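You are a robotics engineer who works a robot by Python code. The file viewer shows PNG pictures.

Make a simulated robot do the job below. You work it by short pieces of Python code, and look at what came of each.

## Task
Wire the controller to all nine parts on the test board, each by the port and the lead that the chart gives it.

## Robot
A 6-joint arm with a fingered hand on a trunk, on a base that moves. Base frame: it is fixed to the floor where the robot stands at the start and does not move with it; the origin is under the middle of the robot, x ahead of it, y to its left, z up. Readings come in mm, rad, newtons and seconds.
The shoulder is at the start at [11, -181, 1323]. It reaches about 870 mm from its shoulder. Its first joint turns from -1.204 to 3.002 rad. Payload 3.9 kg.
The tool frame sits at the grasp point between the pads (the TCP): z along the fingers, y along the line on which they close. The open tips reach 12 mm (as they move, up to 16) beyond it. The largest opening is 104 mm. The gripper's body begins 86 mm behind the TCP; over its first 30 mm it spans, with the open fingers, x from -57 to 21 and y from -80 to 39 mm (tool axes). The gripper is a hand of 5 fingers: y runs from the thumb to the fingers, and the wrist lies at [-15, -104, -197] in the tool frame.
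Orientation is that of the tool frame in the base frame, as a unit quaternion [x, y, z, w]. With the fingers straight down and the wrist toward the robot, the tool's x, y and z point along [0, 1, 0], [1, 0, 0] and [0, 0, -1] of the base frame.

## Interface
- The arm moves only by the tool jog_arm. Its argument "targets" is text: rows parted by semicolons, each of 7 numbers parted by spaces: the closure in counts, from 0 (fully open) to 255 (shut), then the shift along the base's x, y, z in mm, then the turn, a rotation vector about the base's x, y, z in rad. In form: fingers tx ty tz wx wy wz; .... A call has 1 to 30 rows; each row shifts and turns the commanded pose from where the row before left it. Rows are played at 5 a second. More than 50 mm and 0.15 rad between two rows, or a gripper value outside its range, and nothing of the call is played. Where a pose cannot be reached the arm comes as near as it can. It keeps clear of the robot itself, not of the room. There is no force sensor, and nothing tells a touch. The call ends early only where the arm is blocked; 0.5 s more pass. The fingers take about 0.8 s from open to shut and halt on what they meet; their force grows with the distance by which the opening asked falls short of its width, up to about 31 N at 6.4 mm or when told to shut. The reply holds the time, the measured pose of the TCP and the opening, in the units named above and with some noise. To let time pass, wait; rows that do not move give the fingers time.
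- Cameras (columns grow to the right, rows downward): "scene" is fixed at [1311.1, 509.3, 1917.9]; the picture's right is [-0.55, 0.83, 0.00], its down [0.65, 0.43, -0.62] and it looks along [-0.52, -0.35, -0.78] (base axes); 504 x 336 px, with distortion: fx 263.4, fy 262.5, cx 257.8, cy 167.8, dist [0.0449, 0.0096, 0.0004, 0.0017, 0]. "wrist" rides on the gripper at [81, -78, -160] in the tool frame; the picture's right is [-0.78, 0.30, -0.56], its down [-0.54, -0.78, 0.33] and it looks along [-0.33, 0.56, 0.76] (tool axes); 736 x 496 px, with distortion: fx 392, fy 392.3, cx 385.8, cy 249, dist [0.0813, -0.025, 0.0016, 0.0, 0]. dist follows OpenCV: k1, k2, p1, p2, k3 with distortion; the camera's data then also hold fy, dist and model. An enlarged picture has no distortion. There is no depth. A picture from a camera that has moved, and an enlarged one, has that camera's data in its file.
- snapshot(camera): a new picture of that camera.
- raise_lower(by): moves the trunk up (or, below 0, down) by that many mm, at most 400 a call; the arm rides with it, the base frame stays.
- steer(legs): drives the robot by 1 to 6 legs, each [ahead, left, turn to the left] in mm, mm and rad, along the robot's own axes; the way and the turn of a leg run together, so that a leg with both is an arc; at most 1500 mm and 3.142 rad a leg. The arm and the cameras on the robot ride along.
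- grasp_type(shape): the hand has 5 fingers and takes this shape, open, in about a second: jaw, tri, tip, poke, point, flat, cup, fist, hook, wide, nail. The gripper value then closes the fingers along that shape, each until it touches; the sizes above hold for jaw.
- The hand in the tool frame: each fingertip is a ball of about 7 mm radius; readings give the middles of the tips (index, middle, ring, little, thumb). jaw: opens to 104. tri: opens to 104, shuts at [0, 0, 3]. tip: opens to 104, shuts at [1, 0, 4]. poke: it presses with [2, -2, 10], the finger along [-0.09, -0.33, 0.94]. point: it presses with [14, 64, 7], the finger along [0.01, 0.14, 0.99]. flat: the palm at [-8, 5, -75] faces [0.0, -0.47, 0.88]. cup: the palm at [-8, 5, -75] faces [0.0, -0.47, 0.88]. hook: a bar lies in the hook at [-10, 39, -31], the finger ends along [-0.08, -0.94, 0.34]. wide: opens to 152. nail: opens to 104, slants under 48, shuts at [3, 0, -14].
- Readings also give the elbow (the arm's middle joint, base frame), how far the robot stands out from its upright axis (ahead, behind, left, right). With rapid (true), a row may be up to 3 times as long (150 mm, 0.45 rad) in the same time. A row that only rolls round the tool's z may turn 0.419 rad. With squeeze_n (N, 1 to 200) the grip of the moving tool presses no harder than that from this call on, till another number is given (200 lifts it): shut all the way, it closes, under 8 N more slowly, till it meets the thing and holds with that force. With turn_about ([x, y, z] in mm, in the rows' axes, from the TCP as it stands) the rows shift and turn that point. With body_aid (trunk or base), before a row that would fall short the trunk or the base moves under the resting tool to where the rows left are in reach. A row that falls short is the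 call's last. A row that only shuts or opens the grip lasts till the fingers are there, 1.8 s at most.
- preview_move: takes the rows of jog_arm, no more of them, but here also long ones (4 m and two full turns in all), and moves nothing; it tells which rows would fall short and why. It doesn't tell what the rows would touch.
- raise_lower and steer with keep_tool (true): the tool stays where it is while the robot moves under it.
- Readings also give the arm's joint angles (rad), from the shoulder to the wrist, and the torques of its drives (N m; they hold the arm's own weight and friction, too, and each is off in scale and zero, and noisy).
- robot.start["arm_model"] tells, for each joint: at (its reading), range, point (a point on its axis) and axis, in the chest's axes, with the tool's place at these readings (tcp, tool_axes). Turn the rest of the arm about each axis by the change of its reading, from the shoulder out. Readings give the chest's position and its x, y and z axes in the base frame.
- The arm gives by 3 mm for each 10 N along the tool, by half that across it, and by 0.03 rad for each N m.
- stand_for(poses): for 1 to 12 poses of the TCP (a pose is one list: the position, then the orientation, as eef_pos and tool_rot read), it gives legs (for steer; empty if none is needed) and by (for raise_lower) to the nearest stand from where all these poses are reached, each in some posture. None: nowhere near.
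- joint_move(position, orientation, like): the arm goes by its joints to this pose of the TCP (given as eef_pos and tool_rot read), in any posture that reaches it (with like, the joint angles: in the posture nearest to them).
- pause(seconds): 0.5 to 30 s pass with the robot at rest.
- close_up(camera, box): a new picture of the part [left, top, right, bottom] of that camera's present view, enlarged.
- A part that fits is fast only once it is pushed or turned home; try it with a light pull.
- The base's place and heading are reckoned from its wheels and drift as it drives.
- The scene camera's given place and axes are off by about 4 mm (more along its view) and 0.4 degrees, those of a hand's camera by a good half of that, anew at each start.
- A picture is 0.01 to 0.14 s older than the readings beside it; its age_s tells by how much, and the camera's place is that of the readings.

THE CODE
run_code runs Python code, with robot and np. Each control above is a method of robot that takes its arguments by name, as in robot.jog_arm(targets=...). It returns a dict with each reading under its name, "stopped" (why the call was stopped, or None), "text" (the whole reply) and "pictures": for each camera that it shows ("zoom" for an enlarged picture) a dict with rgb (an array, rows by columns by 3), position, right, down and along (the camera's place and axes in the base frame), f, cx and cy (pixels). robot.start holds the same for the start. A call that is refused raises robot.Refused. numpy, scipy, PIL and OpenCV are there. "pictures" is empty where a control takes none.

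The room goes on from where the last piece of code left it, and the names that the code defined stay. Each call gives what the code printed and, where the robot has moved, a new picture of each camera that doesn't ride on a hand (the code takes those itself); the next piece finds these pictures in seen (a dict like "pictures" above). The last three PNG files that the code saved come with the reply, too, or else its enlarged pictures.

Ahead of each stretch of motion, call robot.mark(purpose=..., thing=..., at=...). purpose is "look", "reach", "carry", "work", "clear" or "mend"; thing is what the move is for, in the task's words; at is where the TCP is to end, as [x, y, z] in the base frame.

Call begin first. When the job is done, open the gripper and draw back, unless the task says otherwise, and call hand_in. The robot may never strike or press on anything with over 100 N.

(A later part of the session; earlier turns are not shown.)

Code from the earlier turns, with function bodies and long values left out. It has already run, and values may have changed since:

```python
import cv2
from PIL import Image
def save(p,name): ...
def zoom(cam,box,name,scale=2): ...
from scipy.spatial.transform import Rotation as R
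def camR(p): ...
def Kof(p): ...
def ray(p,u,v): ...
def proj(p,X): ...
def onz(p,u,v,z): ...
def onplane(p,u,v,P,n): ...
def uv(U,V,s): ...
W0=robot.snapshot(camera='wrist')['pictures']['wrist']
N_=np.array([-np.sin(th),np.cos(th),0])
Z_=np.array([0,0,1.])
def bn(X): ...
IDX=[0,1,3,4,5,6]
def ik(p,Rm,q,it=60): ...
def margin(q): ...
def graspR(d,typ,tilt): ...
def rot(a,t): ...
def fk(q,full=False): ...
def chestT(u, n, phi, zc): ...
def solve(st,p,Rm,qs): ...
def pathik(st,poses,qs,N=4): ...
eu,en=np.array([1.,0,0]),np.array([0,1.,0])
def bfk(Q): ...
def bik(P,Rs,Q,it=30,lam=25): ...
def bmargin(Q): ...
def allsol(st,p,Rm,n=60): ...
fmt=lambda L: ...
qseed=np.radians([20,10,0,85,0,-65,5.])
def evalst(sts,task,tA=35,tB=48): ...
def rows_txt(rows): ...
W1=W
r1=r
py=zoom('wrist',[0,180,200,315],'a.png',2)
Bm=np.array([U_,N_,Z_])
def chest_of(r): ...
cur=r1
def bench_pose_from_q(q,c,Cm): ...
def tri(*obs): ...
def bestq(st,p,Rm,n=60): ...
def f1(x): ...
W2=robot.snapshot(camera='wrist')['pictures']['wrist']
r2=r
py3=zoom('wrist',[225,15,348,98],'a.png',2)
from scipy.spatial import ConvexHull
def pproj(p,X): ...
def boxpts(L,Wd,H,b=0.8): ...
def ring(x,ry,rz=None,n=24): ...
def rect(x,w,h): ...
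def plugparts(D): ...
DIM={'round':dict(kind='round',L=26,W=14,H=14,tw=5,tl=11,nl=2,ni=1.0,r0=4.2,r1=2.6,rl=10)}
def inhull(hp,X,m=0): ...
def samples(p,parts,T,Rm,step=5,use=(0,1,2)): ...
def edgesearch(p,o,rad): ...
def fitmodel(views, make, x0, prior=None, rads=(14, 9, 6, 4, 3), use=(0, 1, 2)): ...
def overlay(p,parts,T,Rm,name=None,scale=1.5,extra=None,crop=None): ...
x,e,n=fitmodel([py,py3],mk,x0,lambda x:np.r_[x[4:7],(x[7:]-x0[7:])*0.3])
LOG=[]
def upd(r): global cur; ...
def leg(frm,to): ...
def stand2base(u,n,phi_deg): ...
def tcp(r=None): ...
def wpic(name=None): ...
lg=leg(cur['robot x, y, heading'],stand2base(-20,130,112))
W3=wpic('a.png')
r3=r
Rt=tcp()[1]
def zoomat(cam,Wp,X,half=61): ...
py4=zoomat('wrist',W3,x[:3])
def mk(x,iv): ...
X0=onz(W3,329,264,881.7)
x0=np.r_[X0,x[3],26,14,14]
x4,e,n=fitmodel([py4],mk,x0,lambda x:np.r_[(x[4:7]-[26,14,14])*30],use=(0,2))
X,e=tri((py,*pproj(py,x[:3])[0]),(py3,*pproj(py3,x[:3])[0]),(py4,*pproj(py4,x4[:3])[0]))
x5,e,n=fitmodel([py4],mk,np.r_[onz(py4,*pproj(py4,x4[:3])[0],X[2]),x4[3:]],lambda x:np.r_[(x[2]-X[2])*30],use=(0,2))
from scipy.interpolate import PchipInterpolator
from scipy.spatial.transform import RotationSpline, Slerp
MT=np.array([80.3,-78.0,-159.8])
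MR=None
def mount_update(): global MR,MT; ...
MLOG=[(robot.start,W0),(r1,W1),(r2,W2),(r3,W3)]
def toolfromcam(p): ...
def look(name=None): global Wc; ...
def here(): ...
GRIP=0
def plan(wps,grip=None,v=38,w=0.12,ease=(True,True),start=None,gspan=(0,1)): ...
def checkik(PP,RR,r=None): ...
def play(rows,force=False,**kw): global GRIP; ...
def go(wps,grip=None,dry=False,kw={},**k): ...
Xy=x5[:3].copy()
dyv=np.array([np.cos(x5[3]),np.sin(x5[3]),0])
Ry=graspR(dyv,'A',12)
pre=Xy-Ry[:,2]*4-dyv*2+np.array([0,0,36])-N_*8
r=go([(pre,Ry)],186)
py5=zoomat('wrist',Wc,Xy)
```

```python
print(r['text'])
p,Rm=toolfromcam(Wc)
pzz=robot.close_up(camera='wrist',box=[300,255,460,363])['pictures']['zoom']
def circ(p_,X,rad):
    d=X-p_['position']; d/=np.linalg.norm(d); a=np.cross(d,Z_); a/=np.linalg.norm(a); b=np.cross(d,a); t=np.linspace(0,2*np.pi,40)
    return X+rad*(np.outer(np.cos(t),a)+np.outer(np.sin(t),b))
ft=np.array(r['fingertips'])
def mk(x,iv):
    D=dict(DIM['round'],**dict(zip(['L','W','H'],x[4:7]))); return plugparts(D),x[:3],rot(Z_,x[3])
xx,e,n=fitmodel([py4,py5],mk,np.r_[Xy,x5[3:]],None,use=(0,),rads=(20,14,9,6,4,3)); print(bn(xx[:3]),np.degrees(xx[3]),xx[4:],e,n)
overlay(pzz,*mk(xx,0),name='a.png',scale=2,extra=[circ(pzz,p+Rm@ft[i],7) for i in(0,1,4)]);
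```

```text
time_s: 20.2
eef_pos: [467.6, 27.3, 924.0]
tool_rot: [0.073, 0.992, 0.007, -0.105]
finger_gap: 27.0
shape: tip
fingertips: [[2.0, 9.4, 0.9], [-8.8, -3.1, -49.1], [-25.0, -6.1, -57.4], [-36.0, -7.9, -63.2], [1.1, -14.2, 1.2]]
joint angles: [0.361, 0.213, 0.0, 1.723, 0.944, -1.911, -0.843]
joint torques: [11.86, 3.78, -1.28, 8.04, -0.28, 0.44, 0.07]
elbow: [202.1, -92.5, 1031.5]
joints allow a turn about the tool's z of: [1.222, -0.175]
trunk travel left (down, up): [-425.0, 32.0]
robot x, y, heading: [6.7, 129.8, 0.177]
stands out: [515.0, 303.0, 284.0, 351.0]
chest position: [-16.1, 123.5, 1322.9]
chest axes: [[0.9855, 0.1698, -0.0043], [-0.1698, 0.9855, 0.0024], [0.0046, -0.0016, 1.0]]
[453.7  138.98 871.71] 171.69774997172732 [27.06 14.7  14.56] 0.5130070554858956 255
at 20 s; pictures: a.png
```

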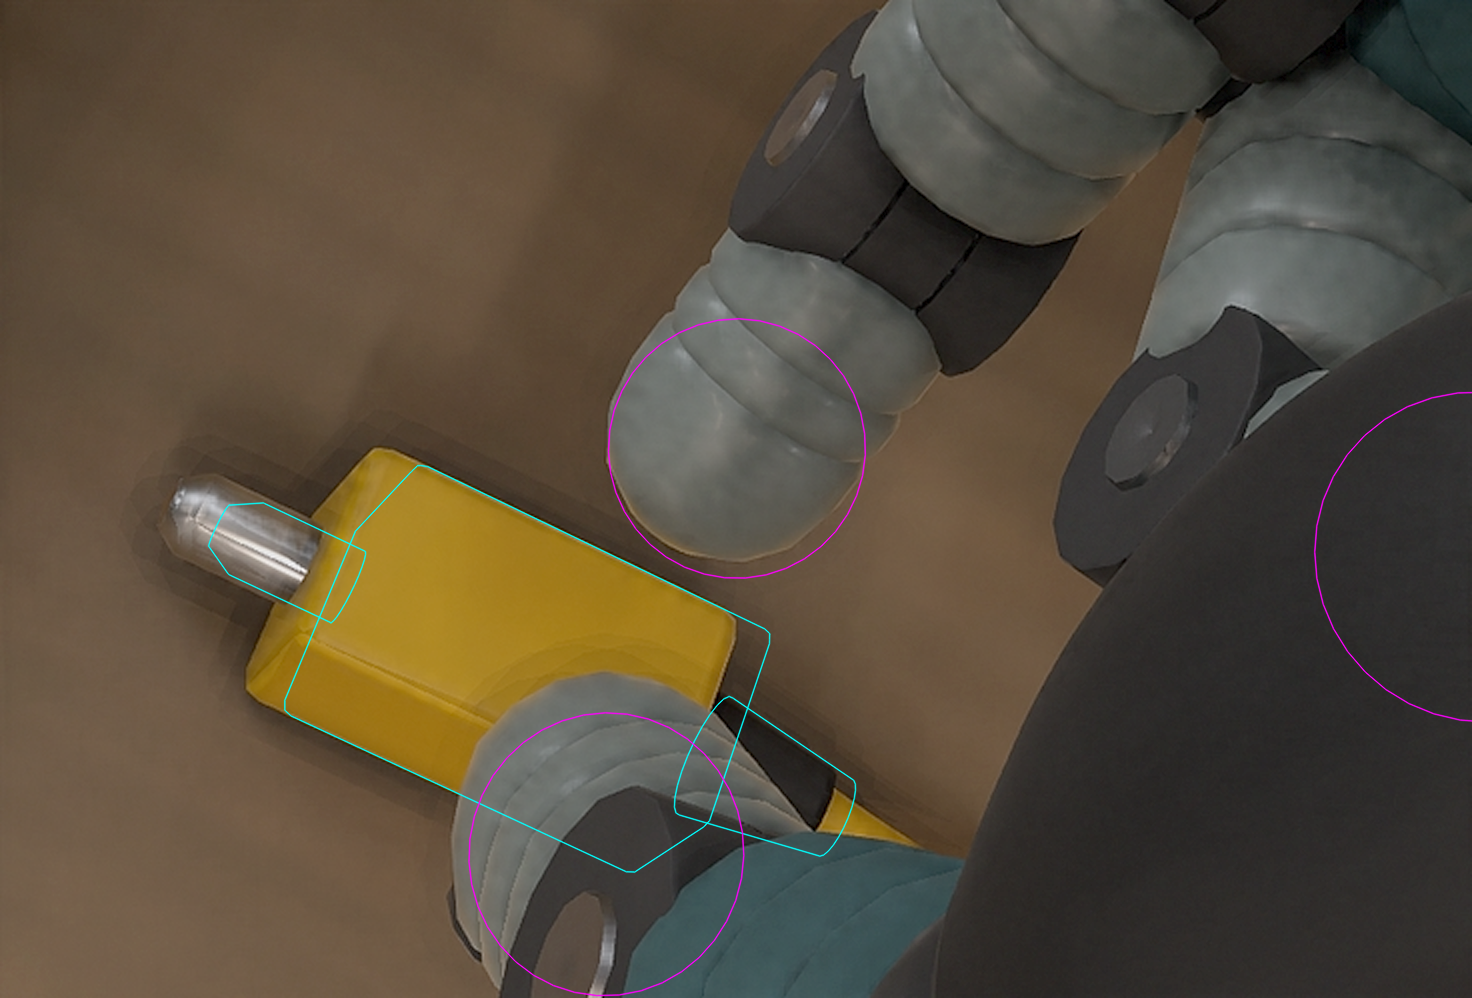

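```python
def plugparts(D):
    L=D['L']; body=boxpts(L,D['W'],D['H'],D.get('b',0.8))
    if D['kind']=='round': tip=np.r_[ring(L/2,D['tw']/2),ring(L/2+D['tl']-D['nl'],D['tw']/2),ring(L/2+D['tl'],D['tw']/2-D['ni'])]
    else: tip=np.r_[rect(L/2,D['tw'],D['th']),rect(L/2+D['tl']-D['nl'],D['tw'],D['th']),rect(L/2+D['tl'],D['tw']-2*D['ni'],D['th']-2*D['ni'])]
    rel=np.r_[ring(-L/2,D['r0']),ring(-L/2-D['rl'],D['r1'])]
    return [body,tip,rel]
def fingermask(p_,r,rad=9.5):
    p,Rm=toolfromcam(p_ if 'dist' in p_ else Wc); ft=np.array(r['fingertips']); out=[]
    for i,sg in((0,1),(4,-1)):
        pts=np.vstack([pproj(p_,circ(p_,p+Rm@(ft[i]+d),rad if k==0 else rad+2)) for k,d in enumerate([np.zeros(3),np.array([0,sg*20,-30])])])
        out.append(pts[ConvexHull(pts).vertices])
    return out
py5['mask']=fingermask(py5,r)
views=[py,py3,py4,py5]
X5=onz(pzz,*uv(495,650,2),884)
def mk(x,iv):
    D=dict(DIM['round'],W=x[0],H=x[1],b=x[2],rl=x[3],r0=x[4],r1=x[5]); return plugparts(D),x[7+3*iv:10+3*iv],rot(Z_,x[6])
Xa=Bm.T@np.array([450,136.98,881.75])
x0=np.r_[14,14,0.8,10.2,4.3,2.8,x5[3],Xa,Xa,x4[:3],X5]
xs,e,n=fitmodel(views,mk,x0,None,use=(0,2)); print(xs[:6],np.degrees(xs[6]),e,n)
for iv in range(4): print(bn(xs[7+3*iv:10+3*iv]))
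overlay(py5,*mk(xs,3),name='a.png',scale=1.5);
```

```text
[14.18 13.68  1.62  9.93  4.13  2.73] 171.54903558348417 0.21827136764194632 450
[449.86 131.26 888.04]
[448.24 130.02 887.44]
[448.91 130.43 889.02]
[447.92 131.39 889.42]
at 20 s; pictures: a.png
```

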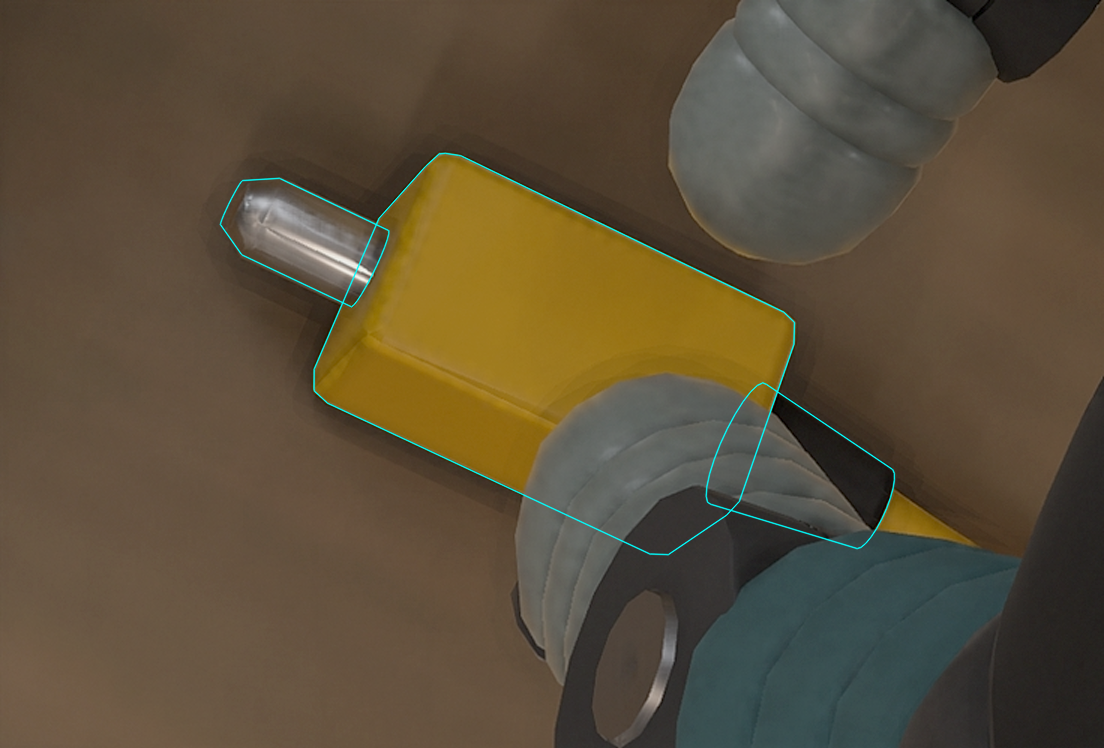

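```python
DIM['round'].update(W=14.15,H=13.7,b=1.6,rl=9.95,r0=4.13,r1=2.73,tl=8.8,nl=1.9,ni=1.5,tw=5.1)
Xy=xs[16:19].copy(); dyv=np.array([np.cos(xs[6]),np.sin(xs[6]),0]); Ry=graspR(dyv,'A',12)
PIN=np.array([1.5,-2.0,1.0])
tg=Xy-dyv*1.5+np.array([0,0,2.0])-Ry@PIN
r=go([(tg+[0,0,20],Ry),(tg,Ry)],152,v=14,gspan=(0,0.3)); print(r['fingertips'])
def showtips(name='a.png',box=[310,265,450,359],objs=None,scale=1.5):
    pzz=robot.close_up(camera='wrist',box=box)['pictures']['zoom']; p,Rm=toolfromcam(pzz); ft=np.array(cur['fingertips'])
    overlay(pzz,*(objs or ([],0,np.eye(3))),name=name,scale=scale,extra=[circ(pzz,p+Rm@ft[i],7) for i in(0,4)]); return pzz
pzz=showtips(objs=(plugparts(DIM['round']),Xy,rot(Z_,xs[6])))
```

```text
rows 5 err [-0.46  0.24  0.32] [0.15 1.78 2.28] gap 42.2 q [20, 10, 94, 50, -106, -53]
[[0.5, 28.3, 3.7], [-8.4, -4.6, -46.5], [-25.3, -7.0, -54.6], [-35.3, -7.4, -62.2], [0.0, -29.3, 3.0]]
at 22 s; pictures: scene, a.png
```

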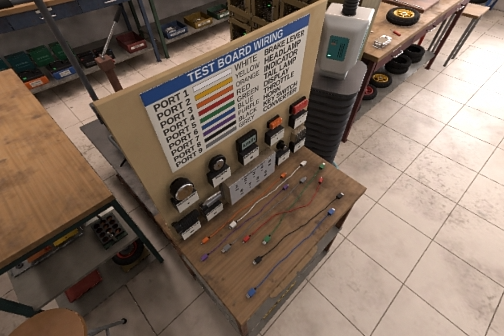

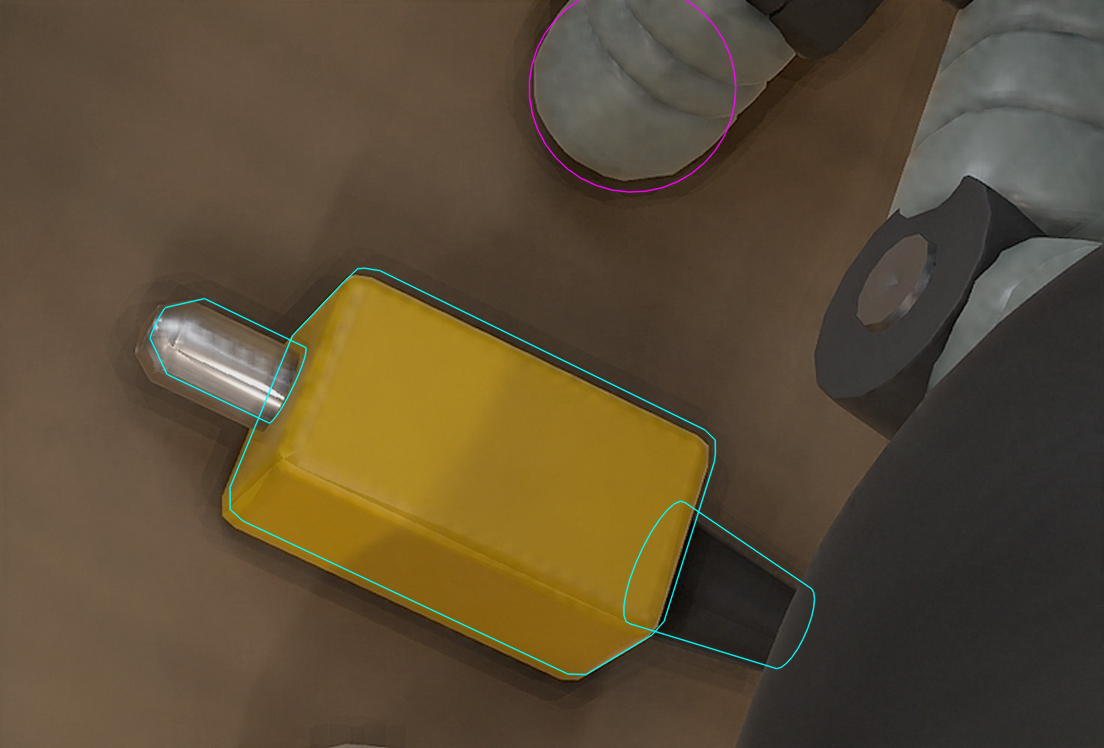

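```python
robot.mark(purpose='reach',thing='yellow lead',at=here()[0].tolist())
r=play([[255,0,0,0,0,0,0]],squeeze_n=25); print(r['text'])
look(); pzz=showtips(objs=(plugparts(DIM['round']),Xy,rot(Z_,xs[6])))
```

```text
time_s: 23.7
eef_pos: [468.6, 38.0, 892.4]
tool_rot: [0.073, 0.992, 0.007, -0.105]
finger_gap: 9.8
shape: tip
fingertips: [[2.0, 11.1, 4.4], [-9.2, -3.3, -52.3], [-24.3, -6.6, -61.0], [-35.6, -8.2, -67.4], [0.0, -13.4, 1.7]]
joint angles: [0.346, 0.168, 0.0, 1.642, 0.874, -1.854, -0.922]
joint torques: [12.61, 3.34, -1.38, 8.31, -0.27, 0.25, 0.09]
elbow: [199.1, -77.4, 1025.6]
joints allow a turn about the tool's z of: [1.222, -0.349]
trunk travel left (down, up): [-425.0, 32.0]
robot x, y, heading: [6.7, 129.8, 0.177]
stands out: [517.0, 303.0, 284.0, 340.0]
chest position: [-16.1, 123.6, 1322.9]
chest axes: [[0.9855, 0.1698, -0.0042], [-0.1698, 0.9855, 0.0023], [0.0046, -0.0015, 1.0]]
at 24 s; pictures: scene, a.png
```

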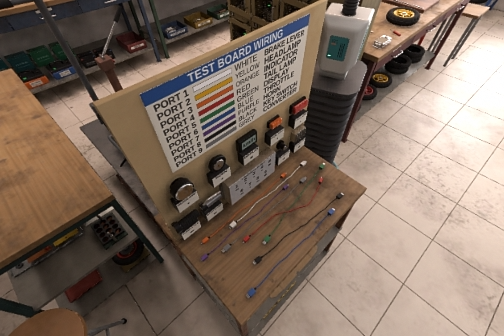

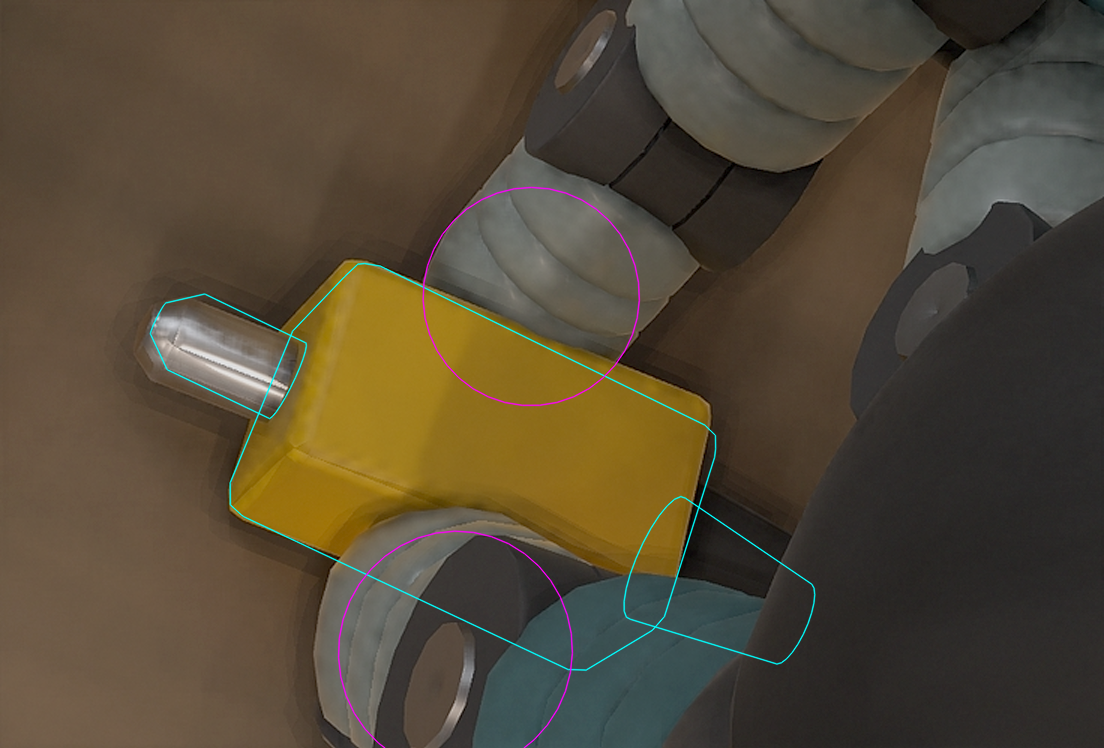

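```python
c,Cm=chest_of(cur); qc=np.array(cur['joint angles'])
def chestik(p,Rm,seed):
    Q,ok,sv=bik(np.array(p,float)[None],Rm[None],np.array(seed)[None],60); return Q[0],(bmargin(Q)[0] if ok[0] else -1),sv[0]
ey=np.array([0,1.,0])
for pc_ in [(600,-220,90),(560,-220,90),(620,-280,90)]:
  for pitch in (40,55):
    Rm=rot(ey,-np.radians(pitch))@graspR(ey,'A',15); x=chestik(pc_,Rm,qseed); print(pc_,pitch,f1(x),bn(Cm@np.array(pc_)+c))
qC=chestik((600,-220,90),rot(ey,-np.radians(50))@graspR(ey,'A',15),qseed)[0]
p0,R0_=here(); qL=chestik(Cm.T@(p0+[0,0,35]-N_*12-c),Cm.T@rot(Z_,np.radians(-10))@R0_,qc)[0]
wps=[]
for s in np.linspace(0,1,6):
    q=qL+(qC-qL)*s; p,Rm=fk(q); wps.append((Cm@p+c,Cm@Rm)); print(bn(wps[-1][0]),np.degrees(q[IDX]).round())
go(wps,dry=True)
```

```text
(600, -220, 90) 40 ([59, 13, 117, 24, -96, 16], 0.33, 72) [ 597.8   135.79 1409.87]
(600, -220, 90) 55 ([48, 15, 123, 23, -77, 15], 0.36, 70) [ 597.8   135.79 1409.87]
(560, -220, 90) 40 ([57, 16, 125, 27, -101, 21], 0.25, 57) [ 560.65  120.95 1410.04]
(560, -220, 90) 55 ([46, 19, 132, 25, -80, 20], 0.22, 55) [ 560.65  120.95 1410.04]
(620, -280, 90) 40 ([59, 25, 110, 36, -87, 17], 0.49, 77) [ 638.63   87.49 1409.65]
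(620, -280, 90) 55 ([47, 29, 116, 34, -66, 18], 0.48, 74) [ 638.63   87.49 1409.65]
[450.61 121.49 927.28] [  17.   15.  104.   54. -103.  -39.]
[ 511.97  137.86 1003.59] [ 24.  15. 107.  48. -99. -28.]
[ 560.43  148.83 1093.13] [ 31.  15. 111.  42. -95. -17.]
[ 592.76  152.92 1193.32] [ 38.  14. 114.  36. -91.  -6.]
[ 605.98  148.87 1300.52] [ 45.  14. 118.  30. -87.   5.]
[ 597.8   135.79 1409.87] [ 52.  14. 122.  24. -83.  16.]
18 rows margin 0.16 sv 70 step 0.13 qend [52, 14, 122, 24, -83, 16]
every row is in reach
at 24 s; pictures: scene
```

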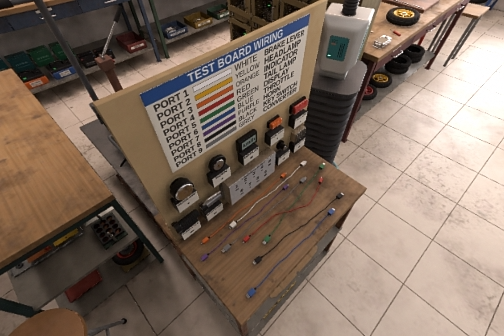

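```python
qC=chestik((600,-290,85),rot(ey,-np.radians(48))@graspR(ey,'A',18),qseed)[0]
qL=chestik(Cm.T@(p0+[0,0,35]-N_*20-c),Cm.T@rot(Z_,np.radians(-10))@R0_,qc)[0]
wps=[]
for s in np.linspace(0,1,6):
    q=qL+(qC-qL)*s; p,Rm=fk(q); wps.append((Cm@p+c,Cm@Rm)); print(bn(wps[-1][0]),bn(wps[-1][0]+wps[-1][1]@MT))
robot.mark(purpose='carry',thing='yellow lead',at=wps[-1][0].tolist())
r=go(wps,v=34); print(r['fingertips'])
look('b.png'); pzz=showtips()
```

```text
[450.61 113.49 927.27] [ 397.1    40.97 1100.32]
[ 518.17  111.98 1000.63] [ 428.32   51.53 1162.93]
[ 572.87  107.59 1088.09] [ 452.2    56.49 1232.64]
[ 610.91   99.51 1187.25] [ 464.93   54.46 1308.63]
[ 628.76   87.26 1294.45] [ 462.85   44.79 1387.94]
[ 623.75   70.79 1404.71] [ 443.54   27.72 1465.88]
rows 19 err [ 0.87 -2.02  1.63] [ 1.96  2.14 -4.61] gap 10.6 q [49, 35, 118, 42, -73, 24]
[[2.0, 11.1, 4.4], [-8.7, -2.0, -58.9], [-24.8, -4.1, -64.9], [-36.7, -6.9, -69.4], [2.8, -13.2, 3.3]]
at 28 s; pictures: scene, b.png, a.png
```

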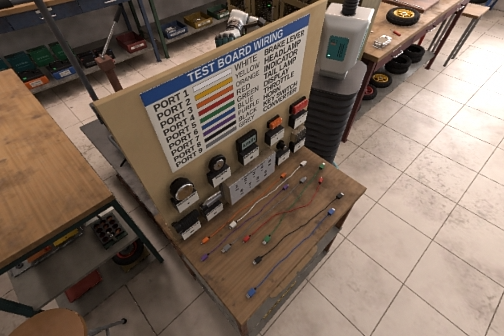

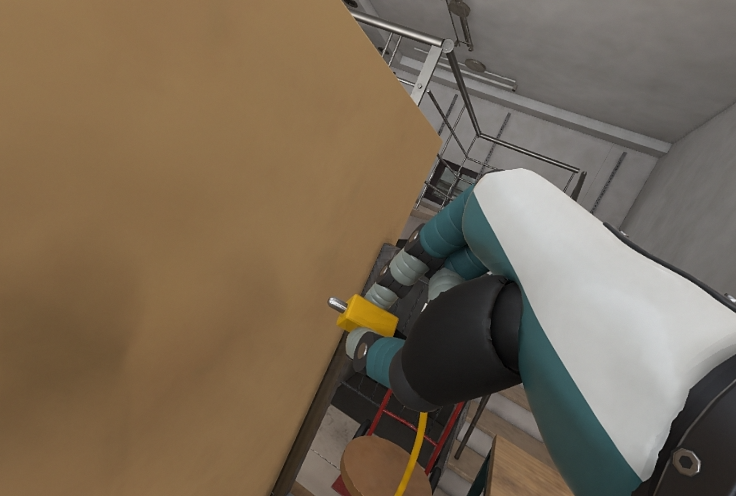

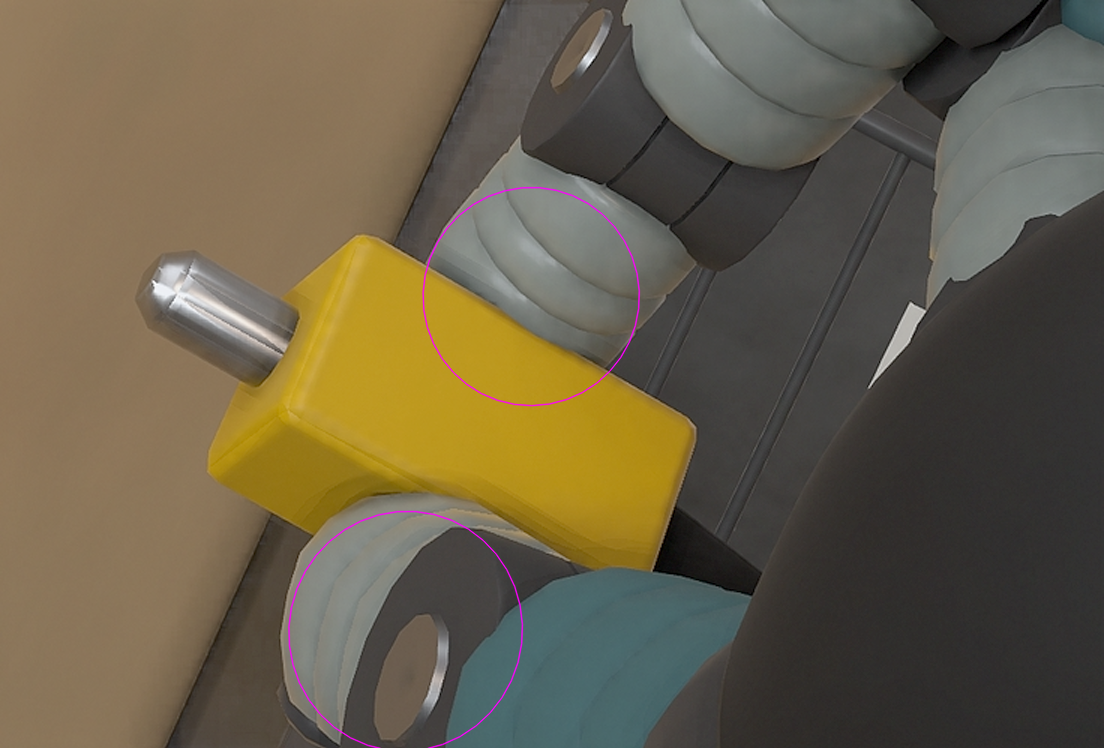

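```python
def tipmask(p_,r,rad=9.5,which=(0,4)):
    p,Rm=toolfromcam(p_); ft=np.array(r['fingertips']); out=[]
    for i in which:
        sg=1 if i==0 else -1
        ds=[(np.zeros(3),rad),(np.array([0,sg*6,-18]),rad+0.5),(np.array([0,sg*14,-35]),rad+1.5)]
        pts=np.vstack([pproj(p_,circ(p_,p+Rm@(ft[i]+d),rr)) for d,rr in ds]); out.append(pts[ConvexHull(pts).vertices])
    return out
def inhand(D,T0_,Rp0,pz_=None,use=(0,1),name='a.png',rads=(22,14,9,6,4,3),pw=1.0,show=True):
    # T0_,Rp0: start pose of the plug in the tool frame
    if pz_ is None:
        look(); pt,Rt=toolfromcam(Wc); pz_=zoomat('wrist',Wc,pt+Rt@T0_)
    pt,Rt=toolfromcam(pz_); pz_['mask']=tipmask(pz_,cur,which=(4,)); parts=plugparts(D)
    def mk(x,iv): return parts,pt+Rt@x[:3],Rt@R.from_rotvec(x[3:6]).as_matrix()@Rp0
    x,e,n=fitmodel([pz_],mk,np.r_[T0_,0,0,0],lambda x:np.r_[(x[:3]-T0_)*0.3*pw,x[3:6]*2*pw],use=use,rads=rads)
    Rp=R.from_rotvec(x[3:6]).as_matrix()@Rp0
    if show: overlay(pz_,*mk(x,0),name=name,scale=1.5)
    ft=np.array(cur['fingertips']); print('in hand',x[:3],'rot',np.degrees(R.from_matrix(Rp).as_rotvec()),'rms %.2f n %d'%(e,n),'tips in plug',(ft[0]-x[:3])@Rp,(ft[4]-x[:3])@Rp)
    return x[:3],Rp,pz_
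def pnp_init(p_,obj,img):
    ok,rv,tv=cv2.solvePnP(np.array(obj,float),np.array(img,float),Kof(p_),None,flags=cv2.SOLVEPNP_SQPNP)
    Rc=camR(p_).T; T=p_['position']+Rc@tv[:,0]; Rm=Rc@R.from_rotvec(rv[:,0]).as_matrix(); pt,Rt=toolfromcam(p_); return Rt.T@(T-pt),Rt.T@Rm
# plug frame: x nose, z up, y = z cross x (thumb side for grip A)
a,b,h=12.4,6.5,6.3
T_,Rp_=pnp_init(pzz,[(a,-b,h),(a,b,h),(a,b,-h),(-a,-b,h),(21.8,0,0)],[uv(*k,1.5) for k in [(362,237),(289,412),(210,466),(695,428),(157,297)]])
print(T_,np.degrees(R.from_matrix(Rp_).as_rotvec()))
Th,Rh,_=inhand(DIM['round'],T_,Rp_,pzz,use=(0,))
print('axis in tool',Rh[:,0],'up',Rh[:,2])
```

```text
[1.72 0.67 7.88] [-177.77   -2.91  -12.6 ]
in hand [ 3.75 -1.32  3.63] rot [-177.69   -3.26  -11.28] rms 0.45 n 95 tips in plug [ -1.21 -12.5   -0.54] [-1.39 11.84 -0.22]
axis in tool [0.99 0.03 0.13] up [ 0.13  0.04 -0.99]
at 28 s; pictures: a.png
```

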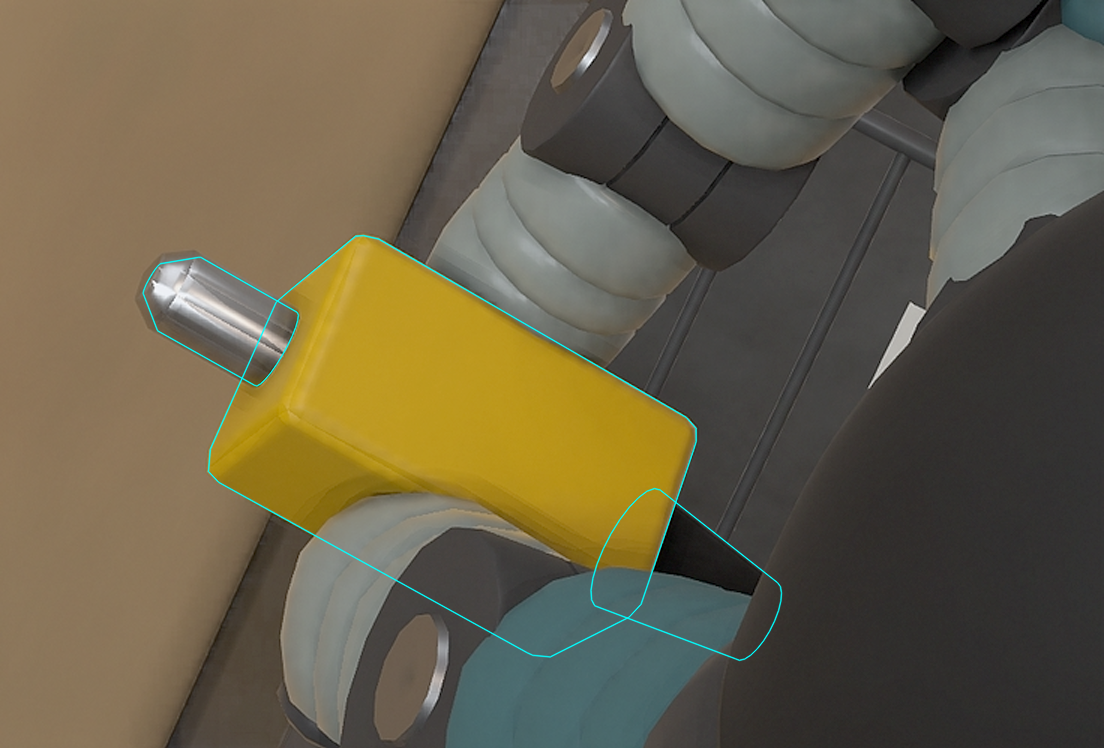

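```python
def topview(name='a.png',z=884,s=1.7,ur=(1125,310),nr=(215,635)):
    boxes=[[u,v,u+90,v+60] for v in (130,175,220,265) for u in (165,230,295)]
    uu,nn=np.meshgrid(np.arange(ur[0],ur[1],-1/s),np.arange(nr[0],nr[1],1/s)); X=np.c_[uu.ravel(),nn.ravel(),np.full(uu.size,z)]@Bm
    out=np.zeros((uu.size,3)); wt=np.zeros(uu.size)
    for b in boxes:
        p=robot.close_up(camera='scene',box=b)['pictures']['zoom']; q=pproj(p,X); H_,W_=p['rgb'].shape[:2]
        w=np.clip(np.minimum(np.minimum(q[:,0],W_-1-q[:,0]),np.minimum(q[:,1],H_-1-q[:,1])),0,None)
        im=cv2.remap(p['rgb'],q[:,0].reshape(uu.shape).astype(np.float32),q[:,1].reshape(uu.shape).astype(np.float32),cv2.INTER_CUBIC).reshape(-1,3)
        m=w>wt; out[m]=im[m]; wt[m]=w[m]
    im=(255*(out.reshape(*uu.shape,3)/255)**0.75).astype(np.uint8).copy()
    for u in range(400,1101,100):
        x=int((ur[0]-u)*s); cv2.line(im,(x,im.shape[0]-12),(x,im.shape[0]),(255,255,255),1); cv2.putText(im,str(u),(x-15,im.shape[0]-15),0,0.45,(255,255,255),1)
    for n in range(300,601,100):
        y=int((n-nr[0])*s); cv2.line(im,(0,y),(12,y),(255,255,255),1); cv2.putText(im,str(n),(14,y+4),0,0.45,(255,255,255),1)
    Image.fromarray(im).save(name); return im
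TV0=topview()
```

```text
at 33 s; pictures: a.png
```

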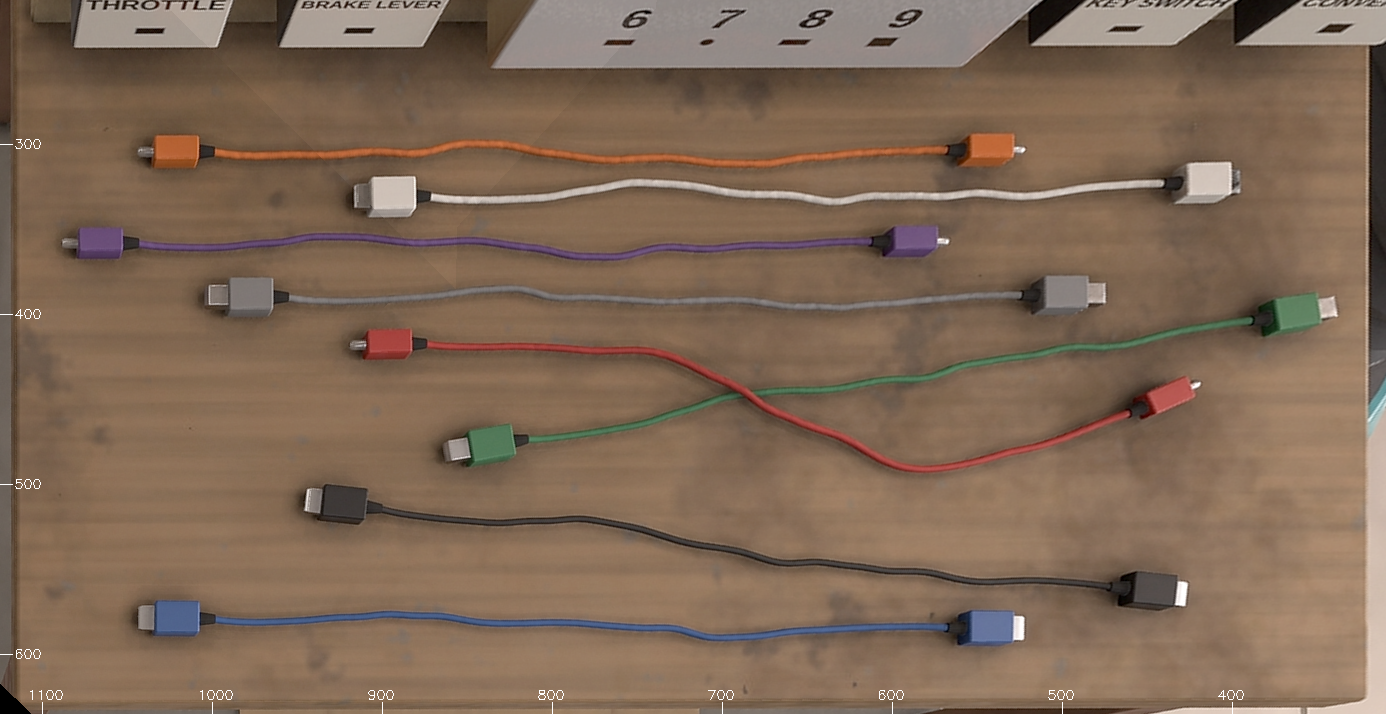

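```python
def laypath(start,endp,Rstart,Rend,n=8):
    out=[]
    for s in np.linspace(0,1,n+1):
        out.append((np.array(start)+(np.array(endp)-np.array(start))*s,Slerp([0,1],R.from_matrix([Rstart,Rend]))(s).as_matrix()))
    return out
def evalpath(st,poses,seed=qseed):
    c_,Cm_=chestT(*st); q=seed.copy(); out=[]
    for p,Rm in poses:
        q,m,s_=chestik(Cm_.T@(p-c_),Cm_.T@Rm,q); out.append((q,m,s_))
    return out
for st in [(900,1020,0,1322),(950,1020,0,1322),(1000,1020,0,1322),(950,980,0,1322)]:
  for pitch,yaw in ((45,0),(40,-25)):
    Rs=rot(Z_,np.radians(yaw))@rot(eu,-np.radians(pitch))@graspR(eu,'A',18)
    o=evalpath(st,laypath((440,515,1405),(875,493,892),Rs,graspR(eu,'A',8),5),np.array(cur['joint angles'])); print(st,pitch,yaw,[(round(float(m),2),int(s_)) for q,m,s_ in o],f1(o[0])[0],f1(o[-1])[0])
```

```text
(900, 1020, 0, 1322) 45 0 [(-1.0, 8), (-1.0, 15), (0.38, 23), (-0.03, 48), (-0.42, 60), (-0.73, 46)] [22, 96, 108, 94, -26, 21] [-76, 189, 90, -7, -24, 200]
(900, 1020, 0, 1322) 40 -25 [(-1.0, 13), (0.26, 19), (0.26, 58), (-0.04, 81), (-0.47, 70), (-0.73, 46)] [34, 72, 120, 47, -65, 50] [-76, 189, 90, -7, -24, 200]
(950, 1020, 0, 1322) 45 0 [(-1.0, 3), (-1.0, 30), (0.33, 19), (0.34, 63), (0.27, 86), (0.04, 97)] [27, 91, 96, 102, -33, 5] [15, -21, 92, -14, -70, 2]
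(950, 1020, 0, 1322) 40 -25 [(-1.0, 3), (-1.0, 2), (0.31, 41), (0.19, 68), (-0.28, 63), (-0.59, 43)] [29, 81, 113, 55, -54, 48] [-76, 181, 91, -15, -25, 199]
(1000, 1020, 0, 1322) 45 0 [(0.69, 7), (-1.0, 26), (-1.0, 30), (0.38, 60), (0.48, 84), (0.17, 99)] [29, 92, 82, 124, -42, -19] [15, -13, 94, -6, -72, 2]
(1000, 1020, 0, 1322) 40 -25 [(-1.0, 6), (-1.0, 3), (0.35, 16), (0.4, 50), (-0.13, 51), (-0.48, 37)] [30, 82, 105, 62, -50, 40] [-76, 173, 91, -23, -24, 199]
(950, 980, 0, 1322) 45 0 [(-1.0, 8), (-1.0, 8), (-1.0, 6), (0.36, 38), (-0.16, 64), (-0.59, 60)] [26, 97, 106, 98, -31, 19] [-74, 181, 101, -12, -33, 195]
(950, 980, 0, 1322) 40 -25 [(-1.0, 14), (-1.0, 15), (-1.0, 15), (0.26, 65), (-0.22, 76), (-0.59, 60)] [29, 92, 122, 66, -52, 50] [-74, 181, 101, -12, -33, 195]
at 33 s; pictures: none, as the robot has not moved
```

```python
sts=[stand2base(-40,300,40),stand2base(0,900,20),stand2base(380,1100,0)]
prev=cur['robot x, y, heading']; legs=[]
for s_ in sts: legs.append(leg(prev,s_)); prev=s_
print(np.array(legs))
robot.mark(purpose='carry',thing='yellow lead',at=(Bm.T@np.array([90,500,1405.])).tolist())
r=upd(robot.steer(legs=legs)); print(r['text']); print(bn(r['eef_pos']))
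look('b.png')
S=robot.snapshot(camera='scene')['pictures']['scene']; print(proj(S,r['eef_pos']),proj(S,np.array(r['eef_pos'])-[0,0,480]))
pa=zoom('scene',[300,0,504,200],'a.png',2.5)
```

```text
[[ -64.49  173.1    -1.26]
 [-502.16  336.35   -0.35]
 [-131.64  411.04   -0.35]]
time_s: 43.1
eef_pos: [205.7, 485.1, 1405.2]
tool_rot: [0.904, -0.043, 0.098, 0.413]
finger_gap: 9.3
shape: tip
fingertips: [[1.4, 10.0, 3.7], [-8.2, -2.9, -58.7], [-24.8, -4.1, -64.9], [-36.7, -6.9, -69.4], [1.0, -14.5, 3.3]]
joint angles: [0.853, 0.611, 0.0, 2.058, 0.733, -1.276, 0.408]
joint torques: [13.33, 6.65, -1.22, 4.23, -0.86, 1.33, 0.08]
elbow: [205.2, 831.7, 1168.2]
trunk travel left (down, up): [-425.0, 32.0]
robot x, y, heading: [619.7, 972.2, -1.805]
stands out: [590.0, 308.0, 294.0, 448.0]
chest position: [623.5, 1003.7, 1322.5]
chest axes: [[-0.2261, -0.9741, -0.0044], [0.9741, -0.2261, 0.0025], [-0.0034, -0.0037, 1.0]]
[ 100.35  517.27 1405.2 ]
[[421.6   54.92]] [[374.13 145.96]]
at 44 s; pictures: scene, b.png, a.png
```

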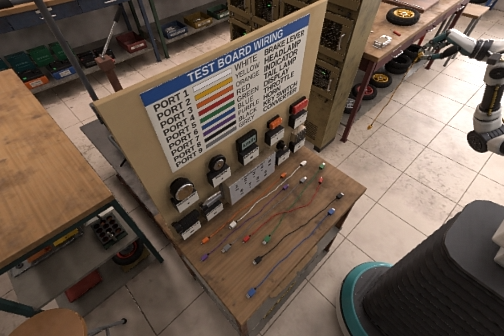

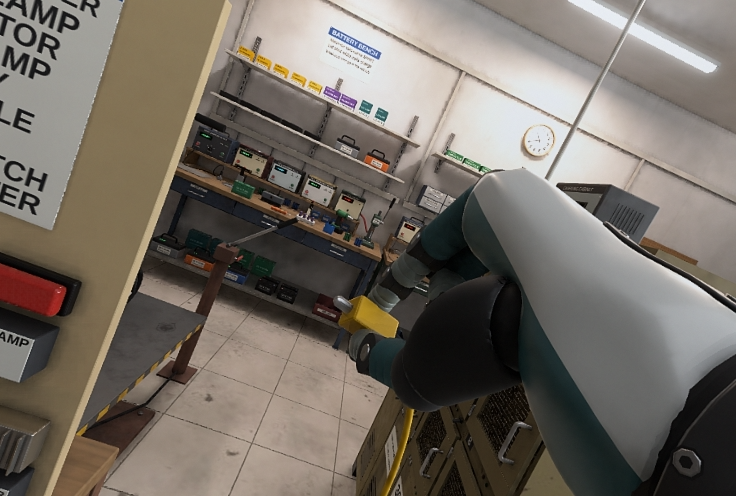

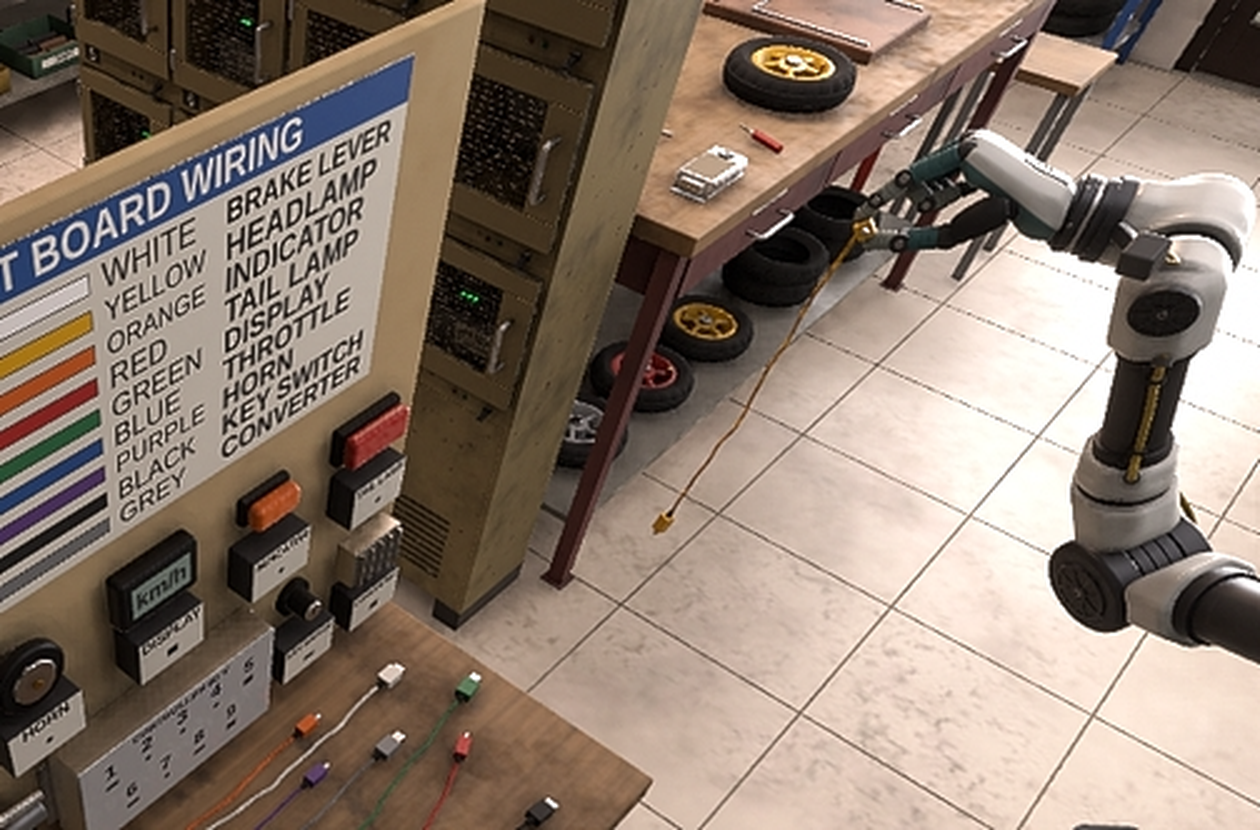

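```python
print('held',[bn(onz(pa,*uv(862,231,2.5),z)) for z in (1402,)])
for nn in (490,510,530): print('free',bn(onplane(pa,*uv(663,523,2.5),N_*nn,N_)))
pzz=robot.close_up(camera='wrist',box=[310,265,450,359])['pictures']['zoom']
Th2,Rh2,_=inhand(DIM['round'],Th,rot(np.array([0,1.,0]),0.2)@Rh,pzz,use=(0,),rads=(30,22,14,9,6,4,3)); print(Rh2[:,0])
ph=zoom('scene',[400,10,504,90],'b.png',2.5)
ph2=zoom('wrist',[300,330,546,496],'c.png',1)
```

```text
held [array([  96.99,  511.76, 1402.  ])]
free [ 217.83  490.   1114.86]
free [ 286.13  510.   1172.07]
free [ 354.42  530.   1229.27]
in hand [ 3.42 -1.83  2.93] rot [-176.08   -3.55   14.21] rms 0.48 n 100 tips in plug [ -1.59 -11.92   0.21] [-3.01 12.53 -0.66]
[ 0.99  0.04 -0.16]
at 48 s; pictures: a.png, b.png, c.png
```

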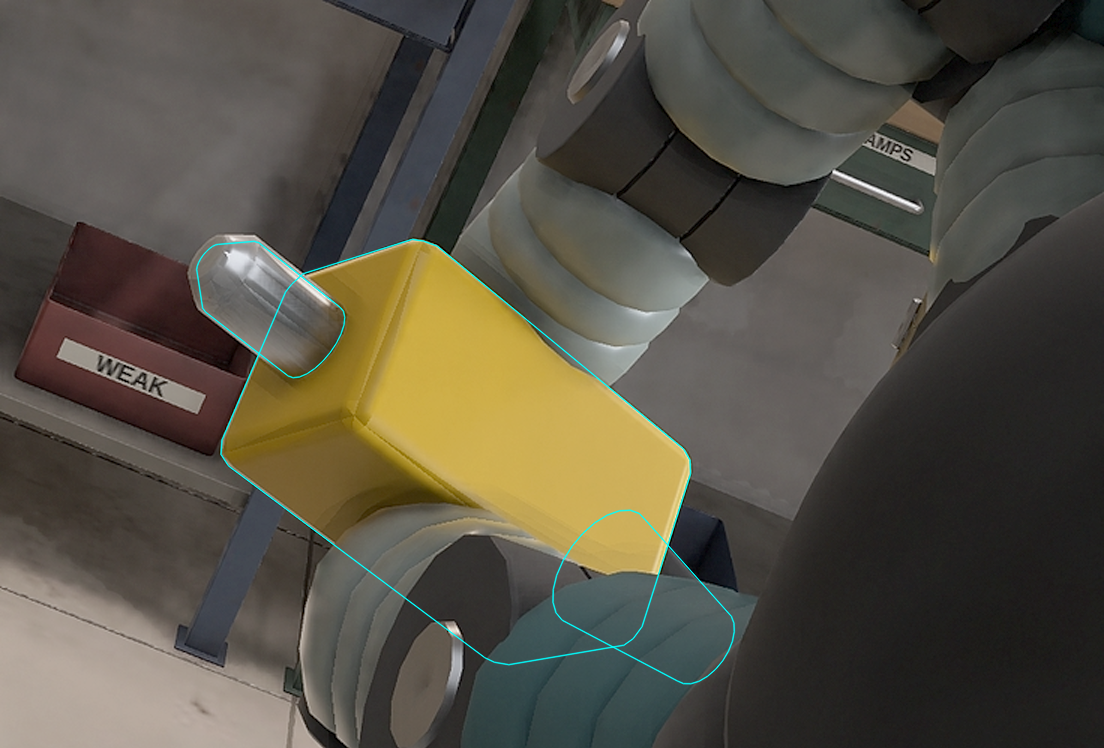

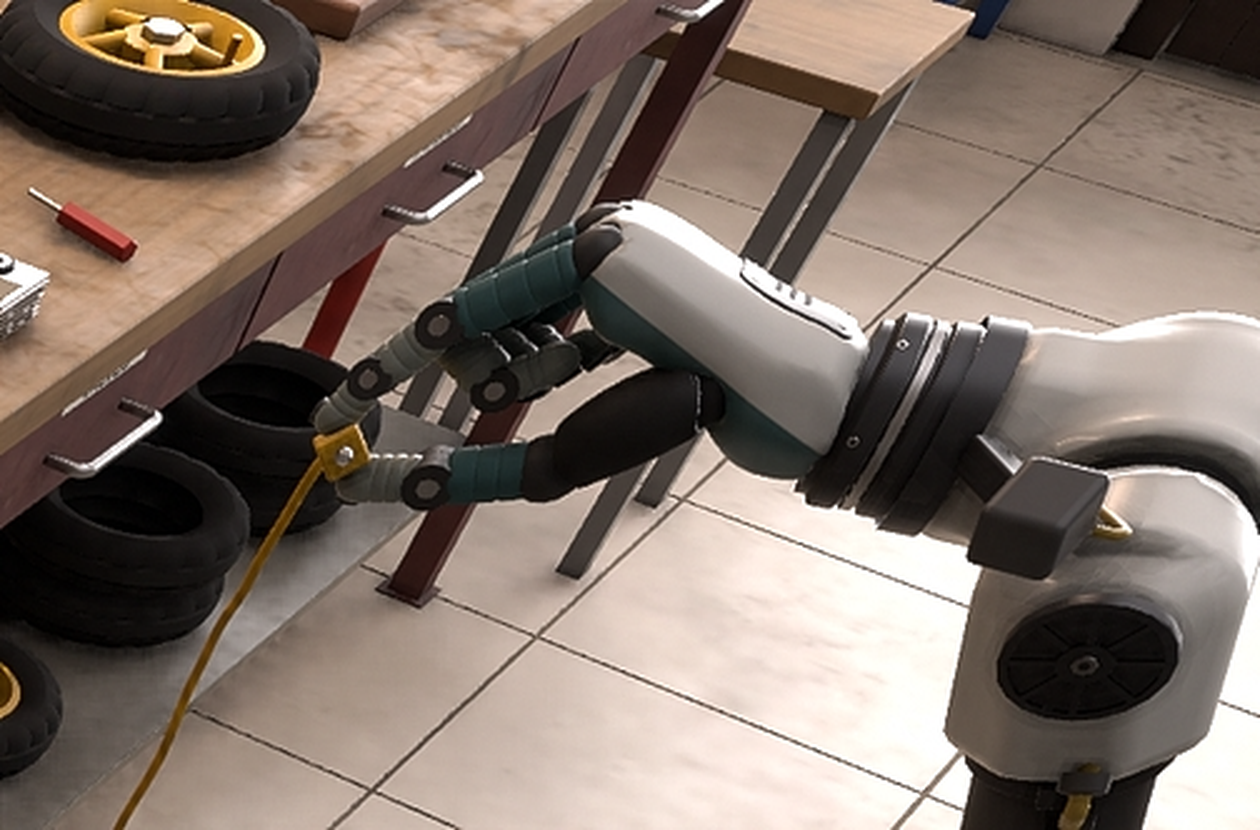

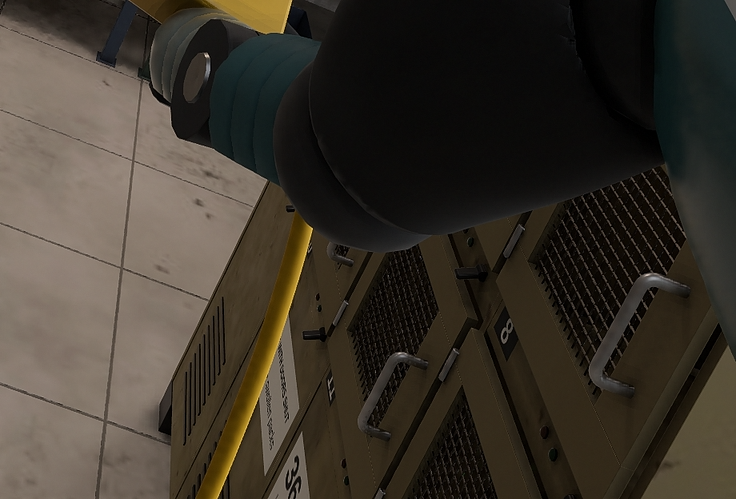

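```python
pt,Rt=toolfromcam(Wc)
o_=onplane(ph,*uv(340,452,2.5),pt+Rt@Th2,Rt[:,0]); off=o_-(pt+Rt@Th2); print('offset',off)
def tl(U,V,xt): return (onplane(ph,*uv(U,V,2.5),pt+off+Rt[:,0]*xt,Rt[:,0])-pt-off)@Rt
for nm,(U,V,xt) in dict(idxDIP=(367,379,9),idxPIP=(438,323,10),idxMCP=(598,245,10),knuckle=(630,203,5),thIP=(424,486,9),thMP=(535,480,8),thMPout=(545,500,5),thmeta=(620,420,10),midDIP=(497,391,-2),midPIP=(445,360,-10),cam1=(970,560,85),cam2=(1045,578,85),cam3=(1105,475,95),cam4=(1035,458,70)).items(): print(nm,tl(U,V,xt))
print(bn(np.array(cur['robot x, y, heading'])*[1,1,0]))
def freeend(box=[330,85,450,165]):
    p=robot.close_up(camera='scene',box=box)['pictures']['zoom']; hsv=cv2.cvtColor(p['rgb'],cv2.COLOR_RGB2HSV)
    m=((hsv[...,0]>14)&(hsv[...,0]<28)&(hsv[...,1]>150)&(hsv[...,2]>70)).astype(np.uint8); dt=cv2.distanceTransform(m,cv2.DIST_L2,3); v,u=np.unravel_index(dt.argmax(),dt.shape); return p,u,v,dt.max()
for k in range(8):
    p,u,v,d=freeend([340,100,430,160]); print(u,v,round(d,1),bn(onz(p,u,v,955)))
```

```text
offset [-0.79  0.32  3.63]
idxDIP [  9.    19.04 -11.56]
idxPIP [ 10.    27.48 -35.27]
idxMCP [ 10.    30.7  -81.93]
knuckle [  5.    38.54 -92.21]
thIP [  9.   -22.89 -18.42]
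thMP [  8.   -34.92 -48.71]
thMPout [  5.  -43.2 -49.5]
thmeta [ 10.   -25.76 -75.39]
midDIP [ -2.   -3.3 -44.2]
midPIP [-10.    12.14 -31.66]
cam1 [  85.    -90.69 -154.41]
cam2 [  85.   -103.24 -169.83]
cam3 [  95.    -76.75 -187.64]
cam4 [  70.    -70.83 -173.55]
[ 404.03 1079.8    -0.  ]
212 197 10.1 [ 58.19 496.34 955.  ]
212 198 10.1 [ 59.38 497.03 955.  ]
213 197 10.1 [ 57.53 496.99 955.  ]
213 197 10.1 [ 57.53 496.99 955.  ]
213 197 10.1 [ 57.53 496.99 955.  ]
213 198 10.1 [ 58.71 497.68 955.  ]
213 198 10.1 [ 58.71 497.68 955.  ]
213 198 10.1 [ 58.71 497.68 955.  ]
at 51 s; pictures: 114_zoom.png, 115_zoom.png, 116_zoom.png
```

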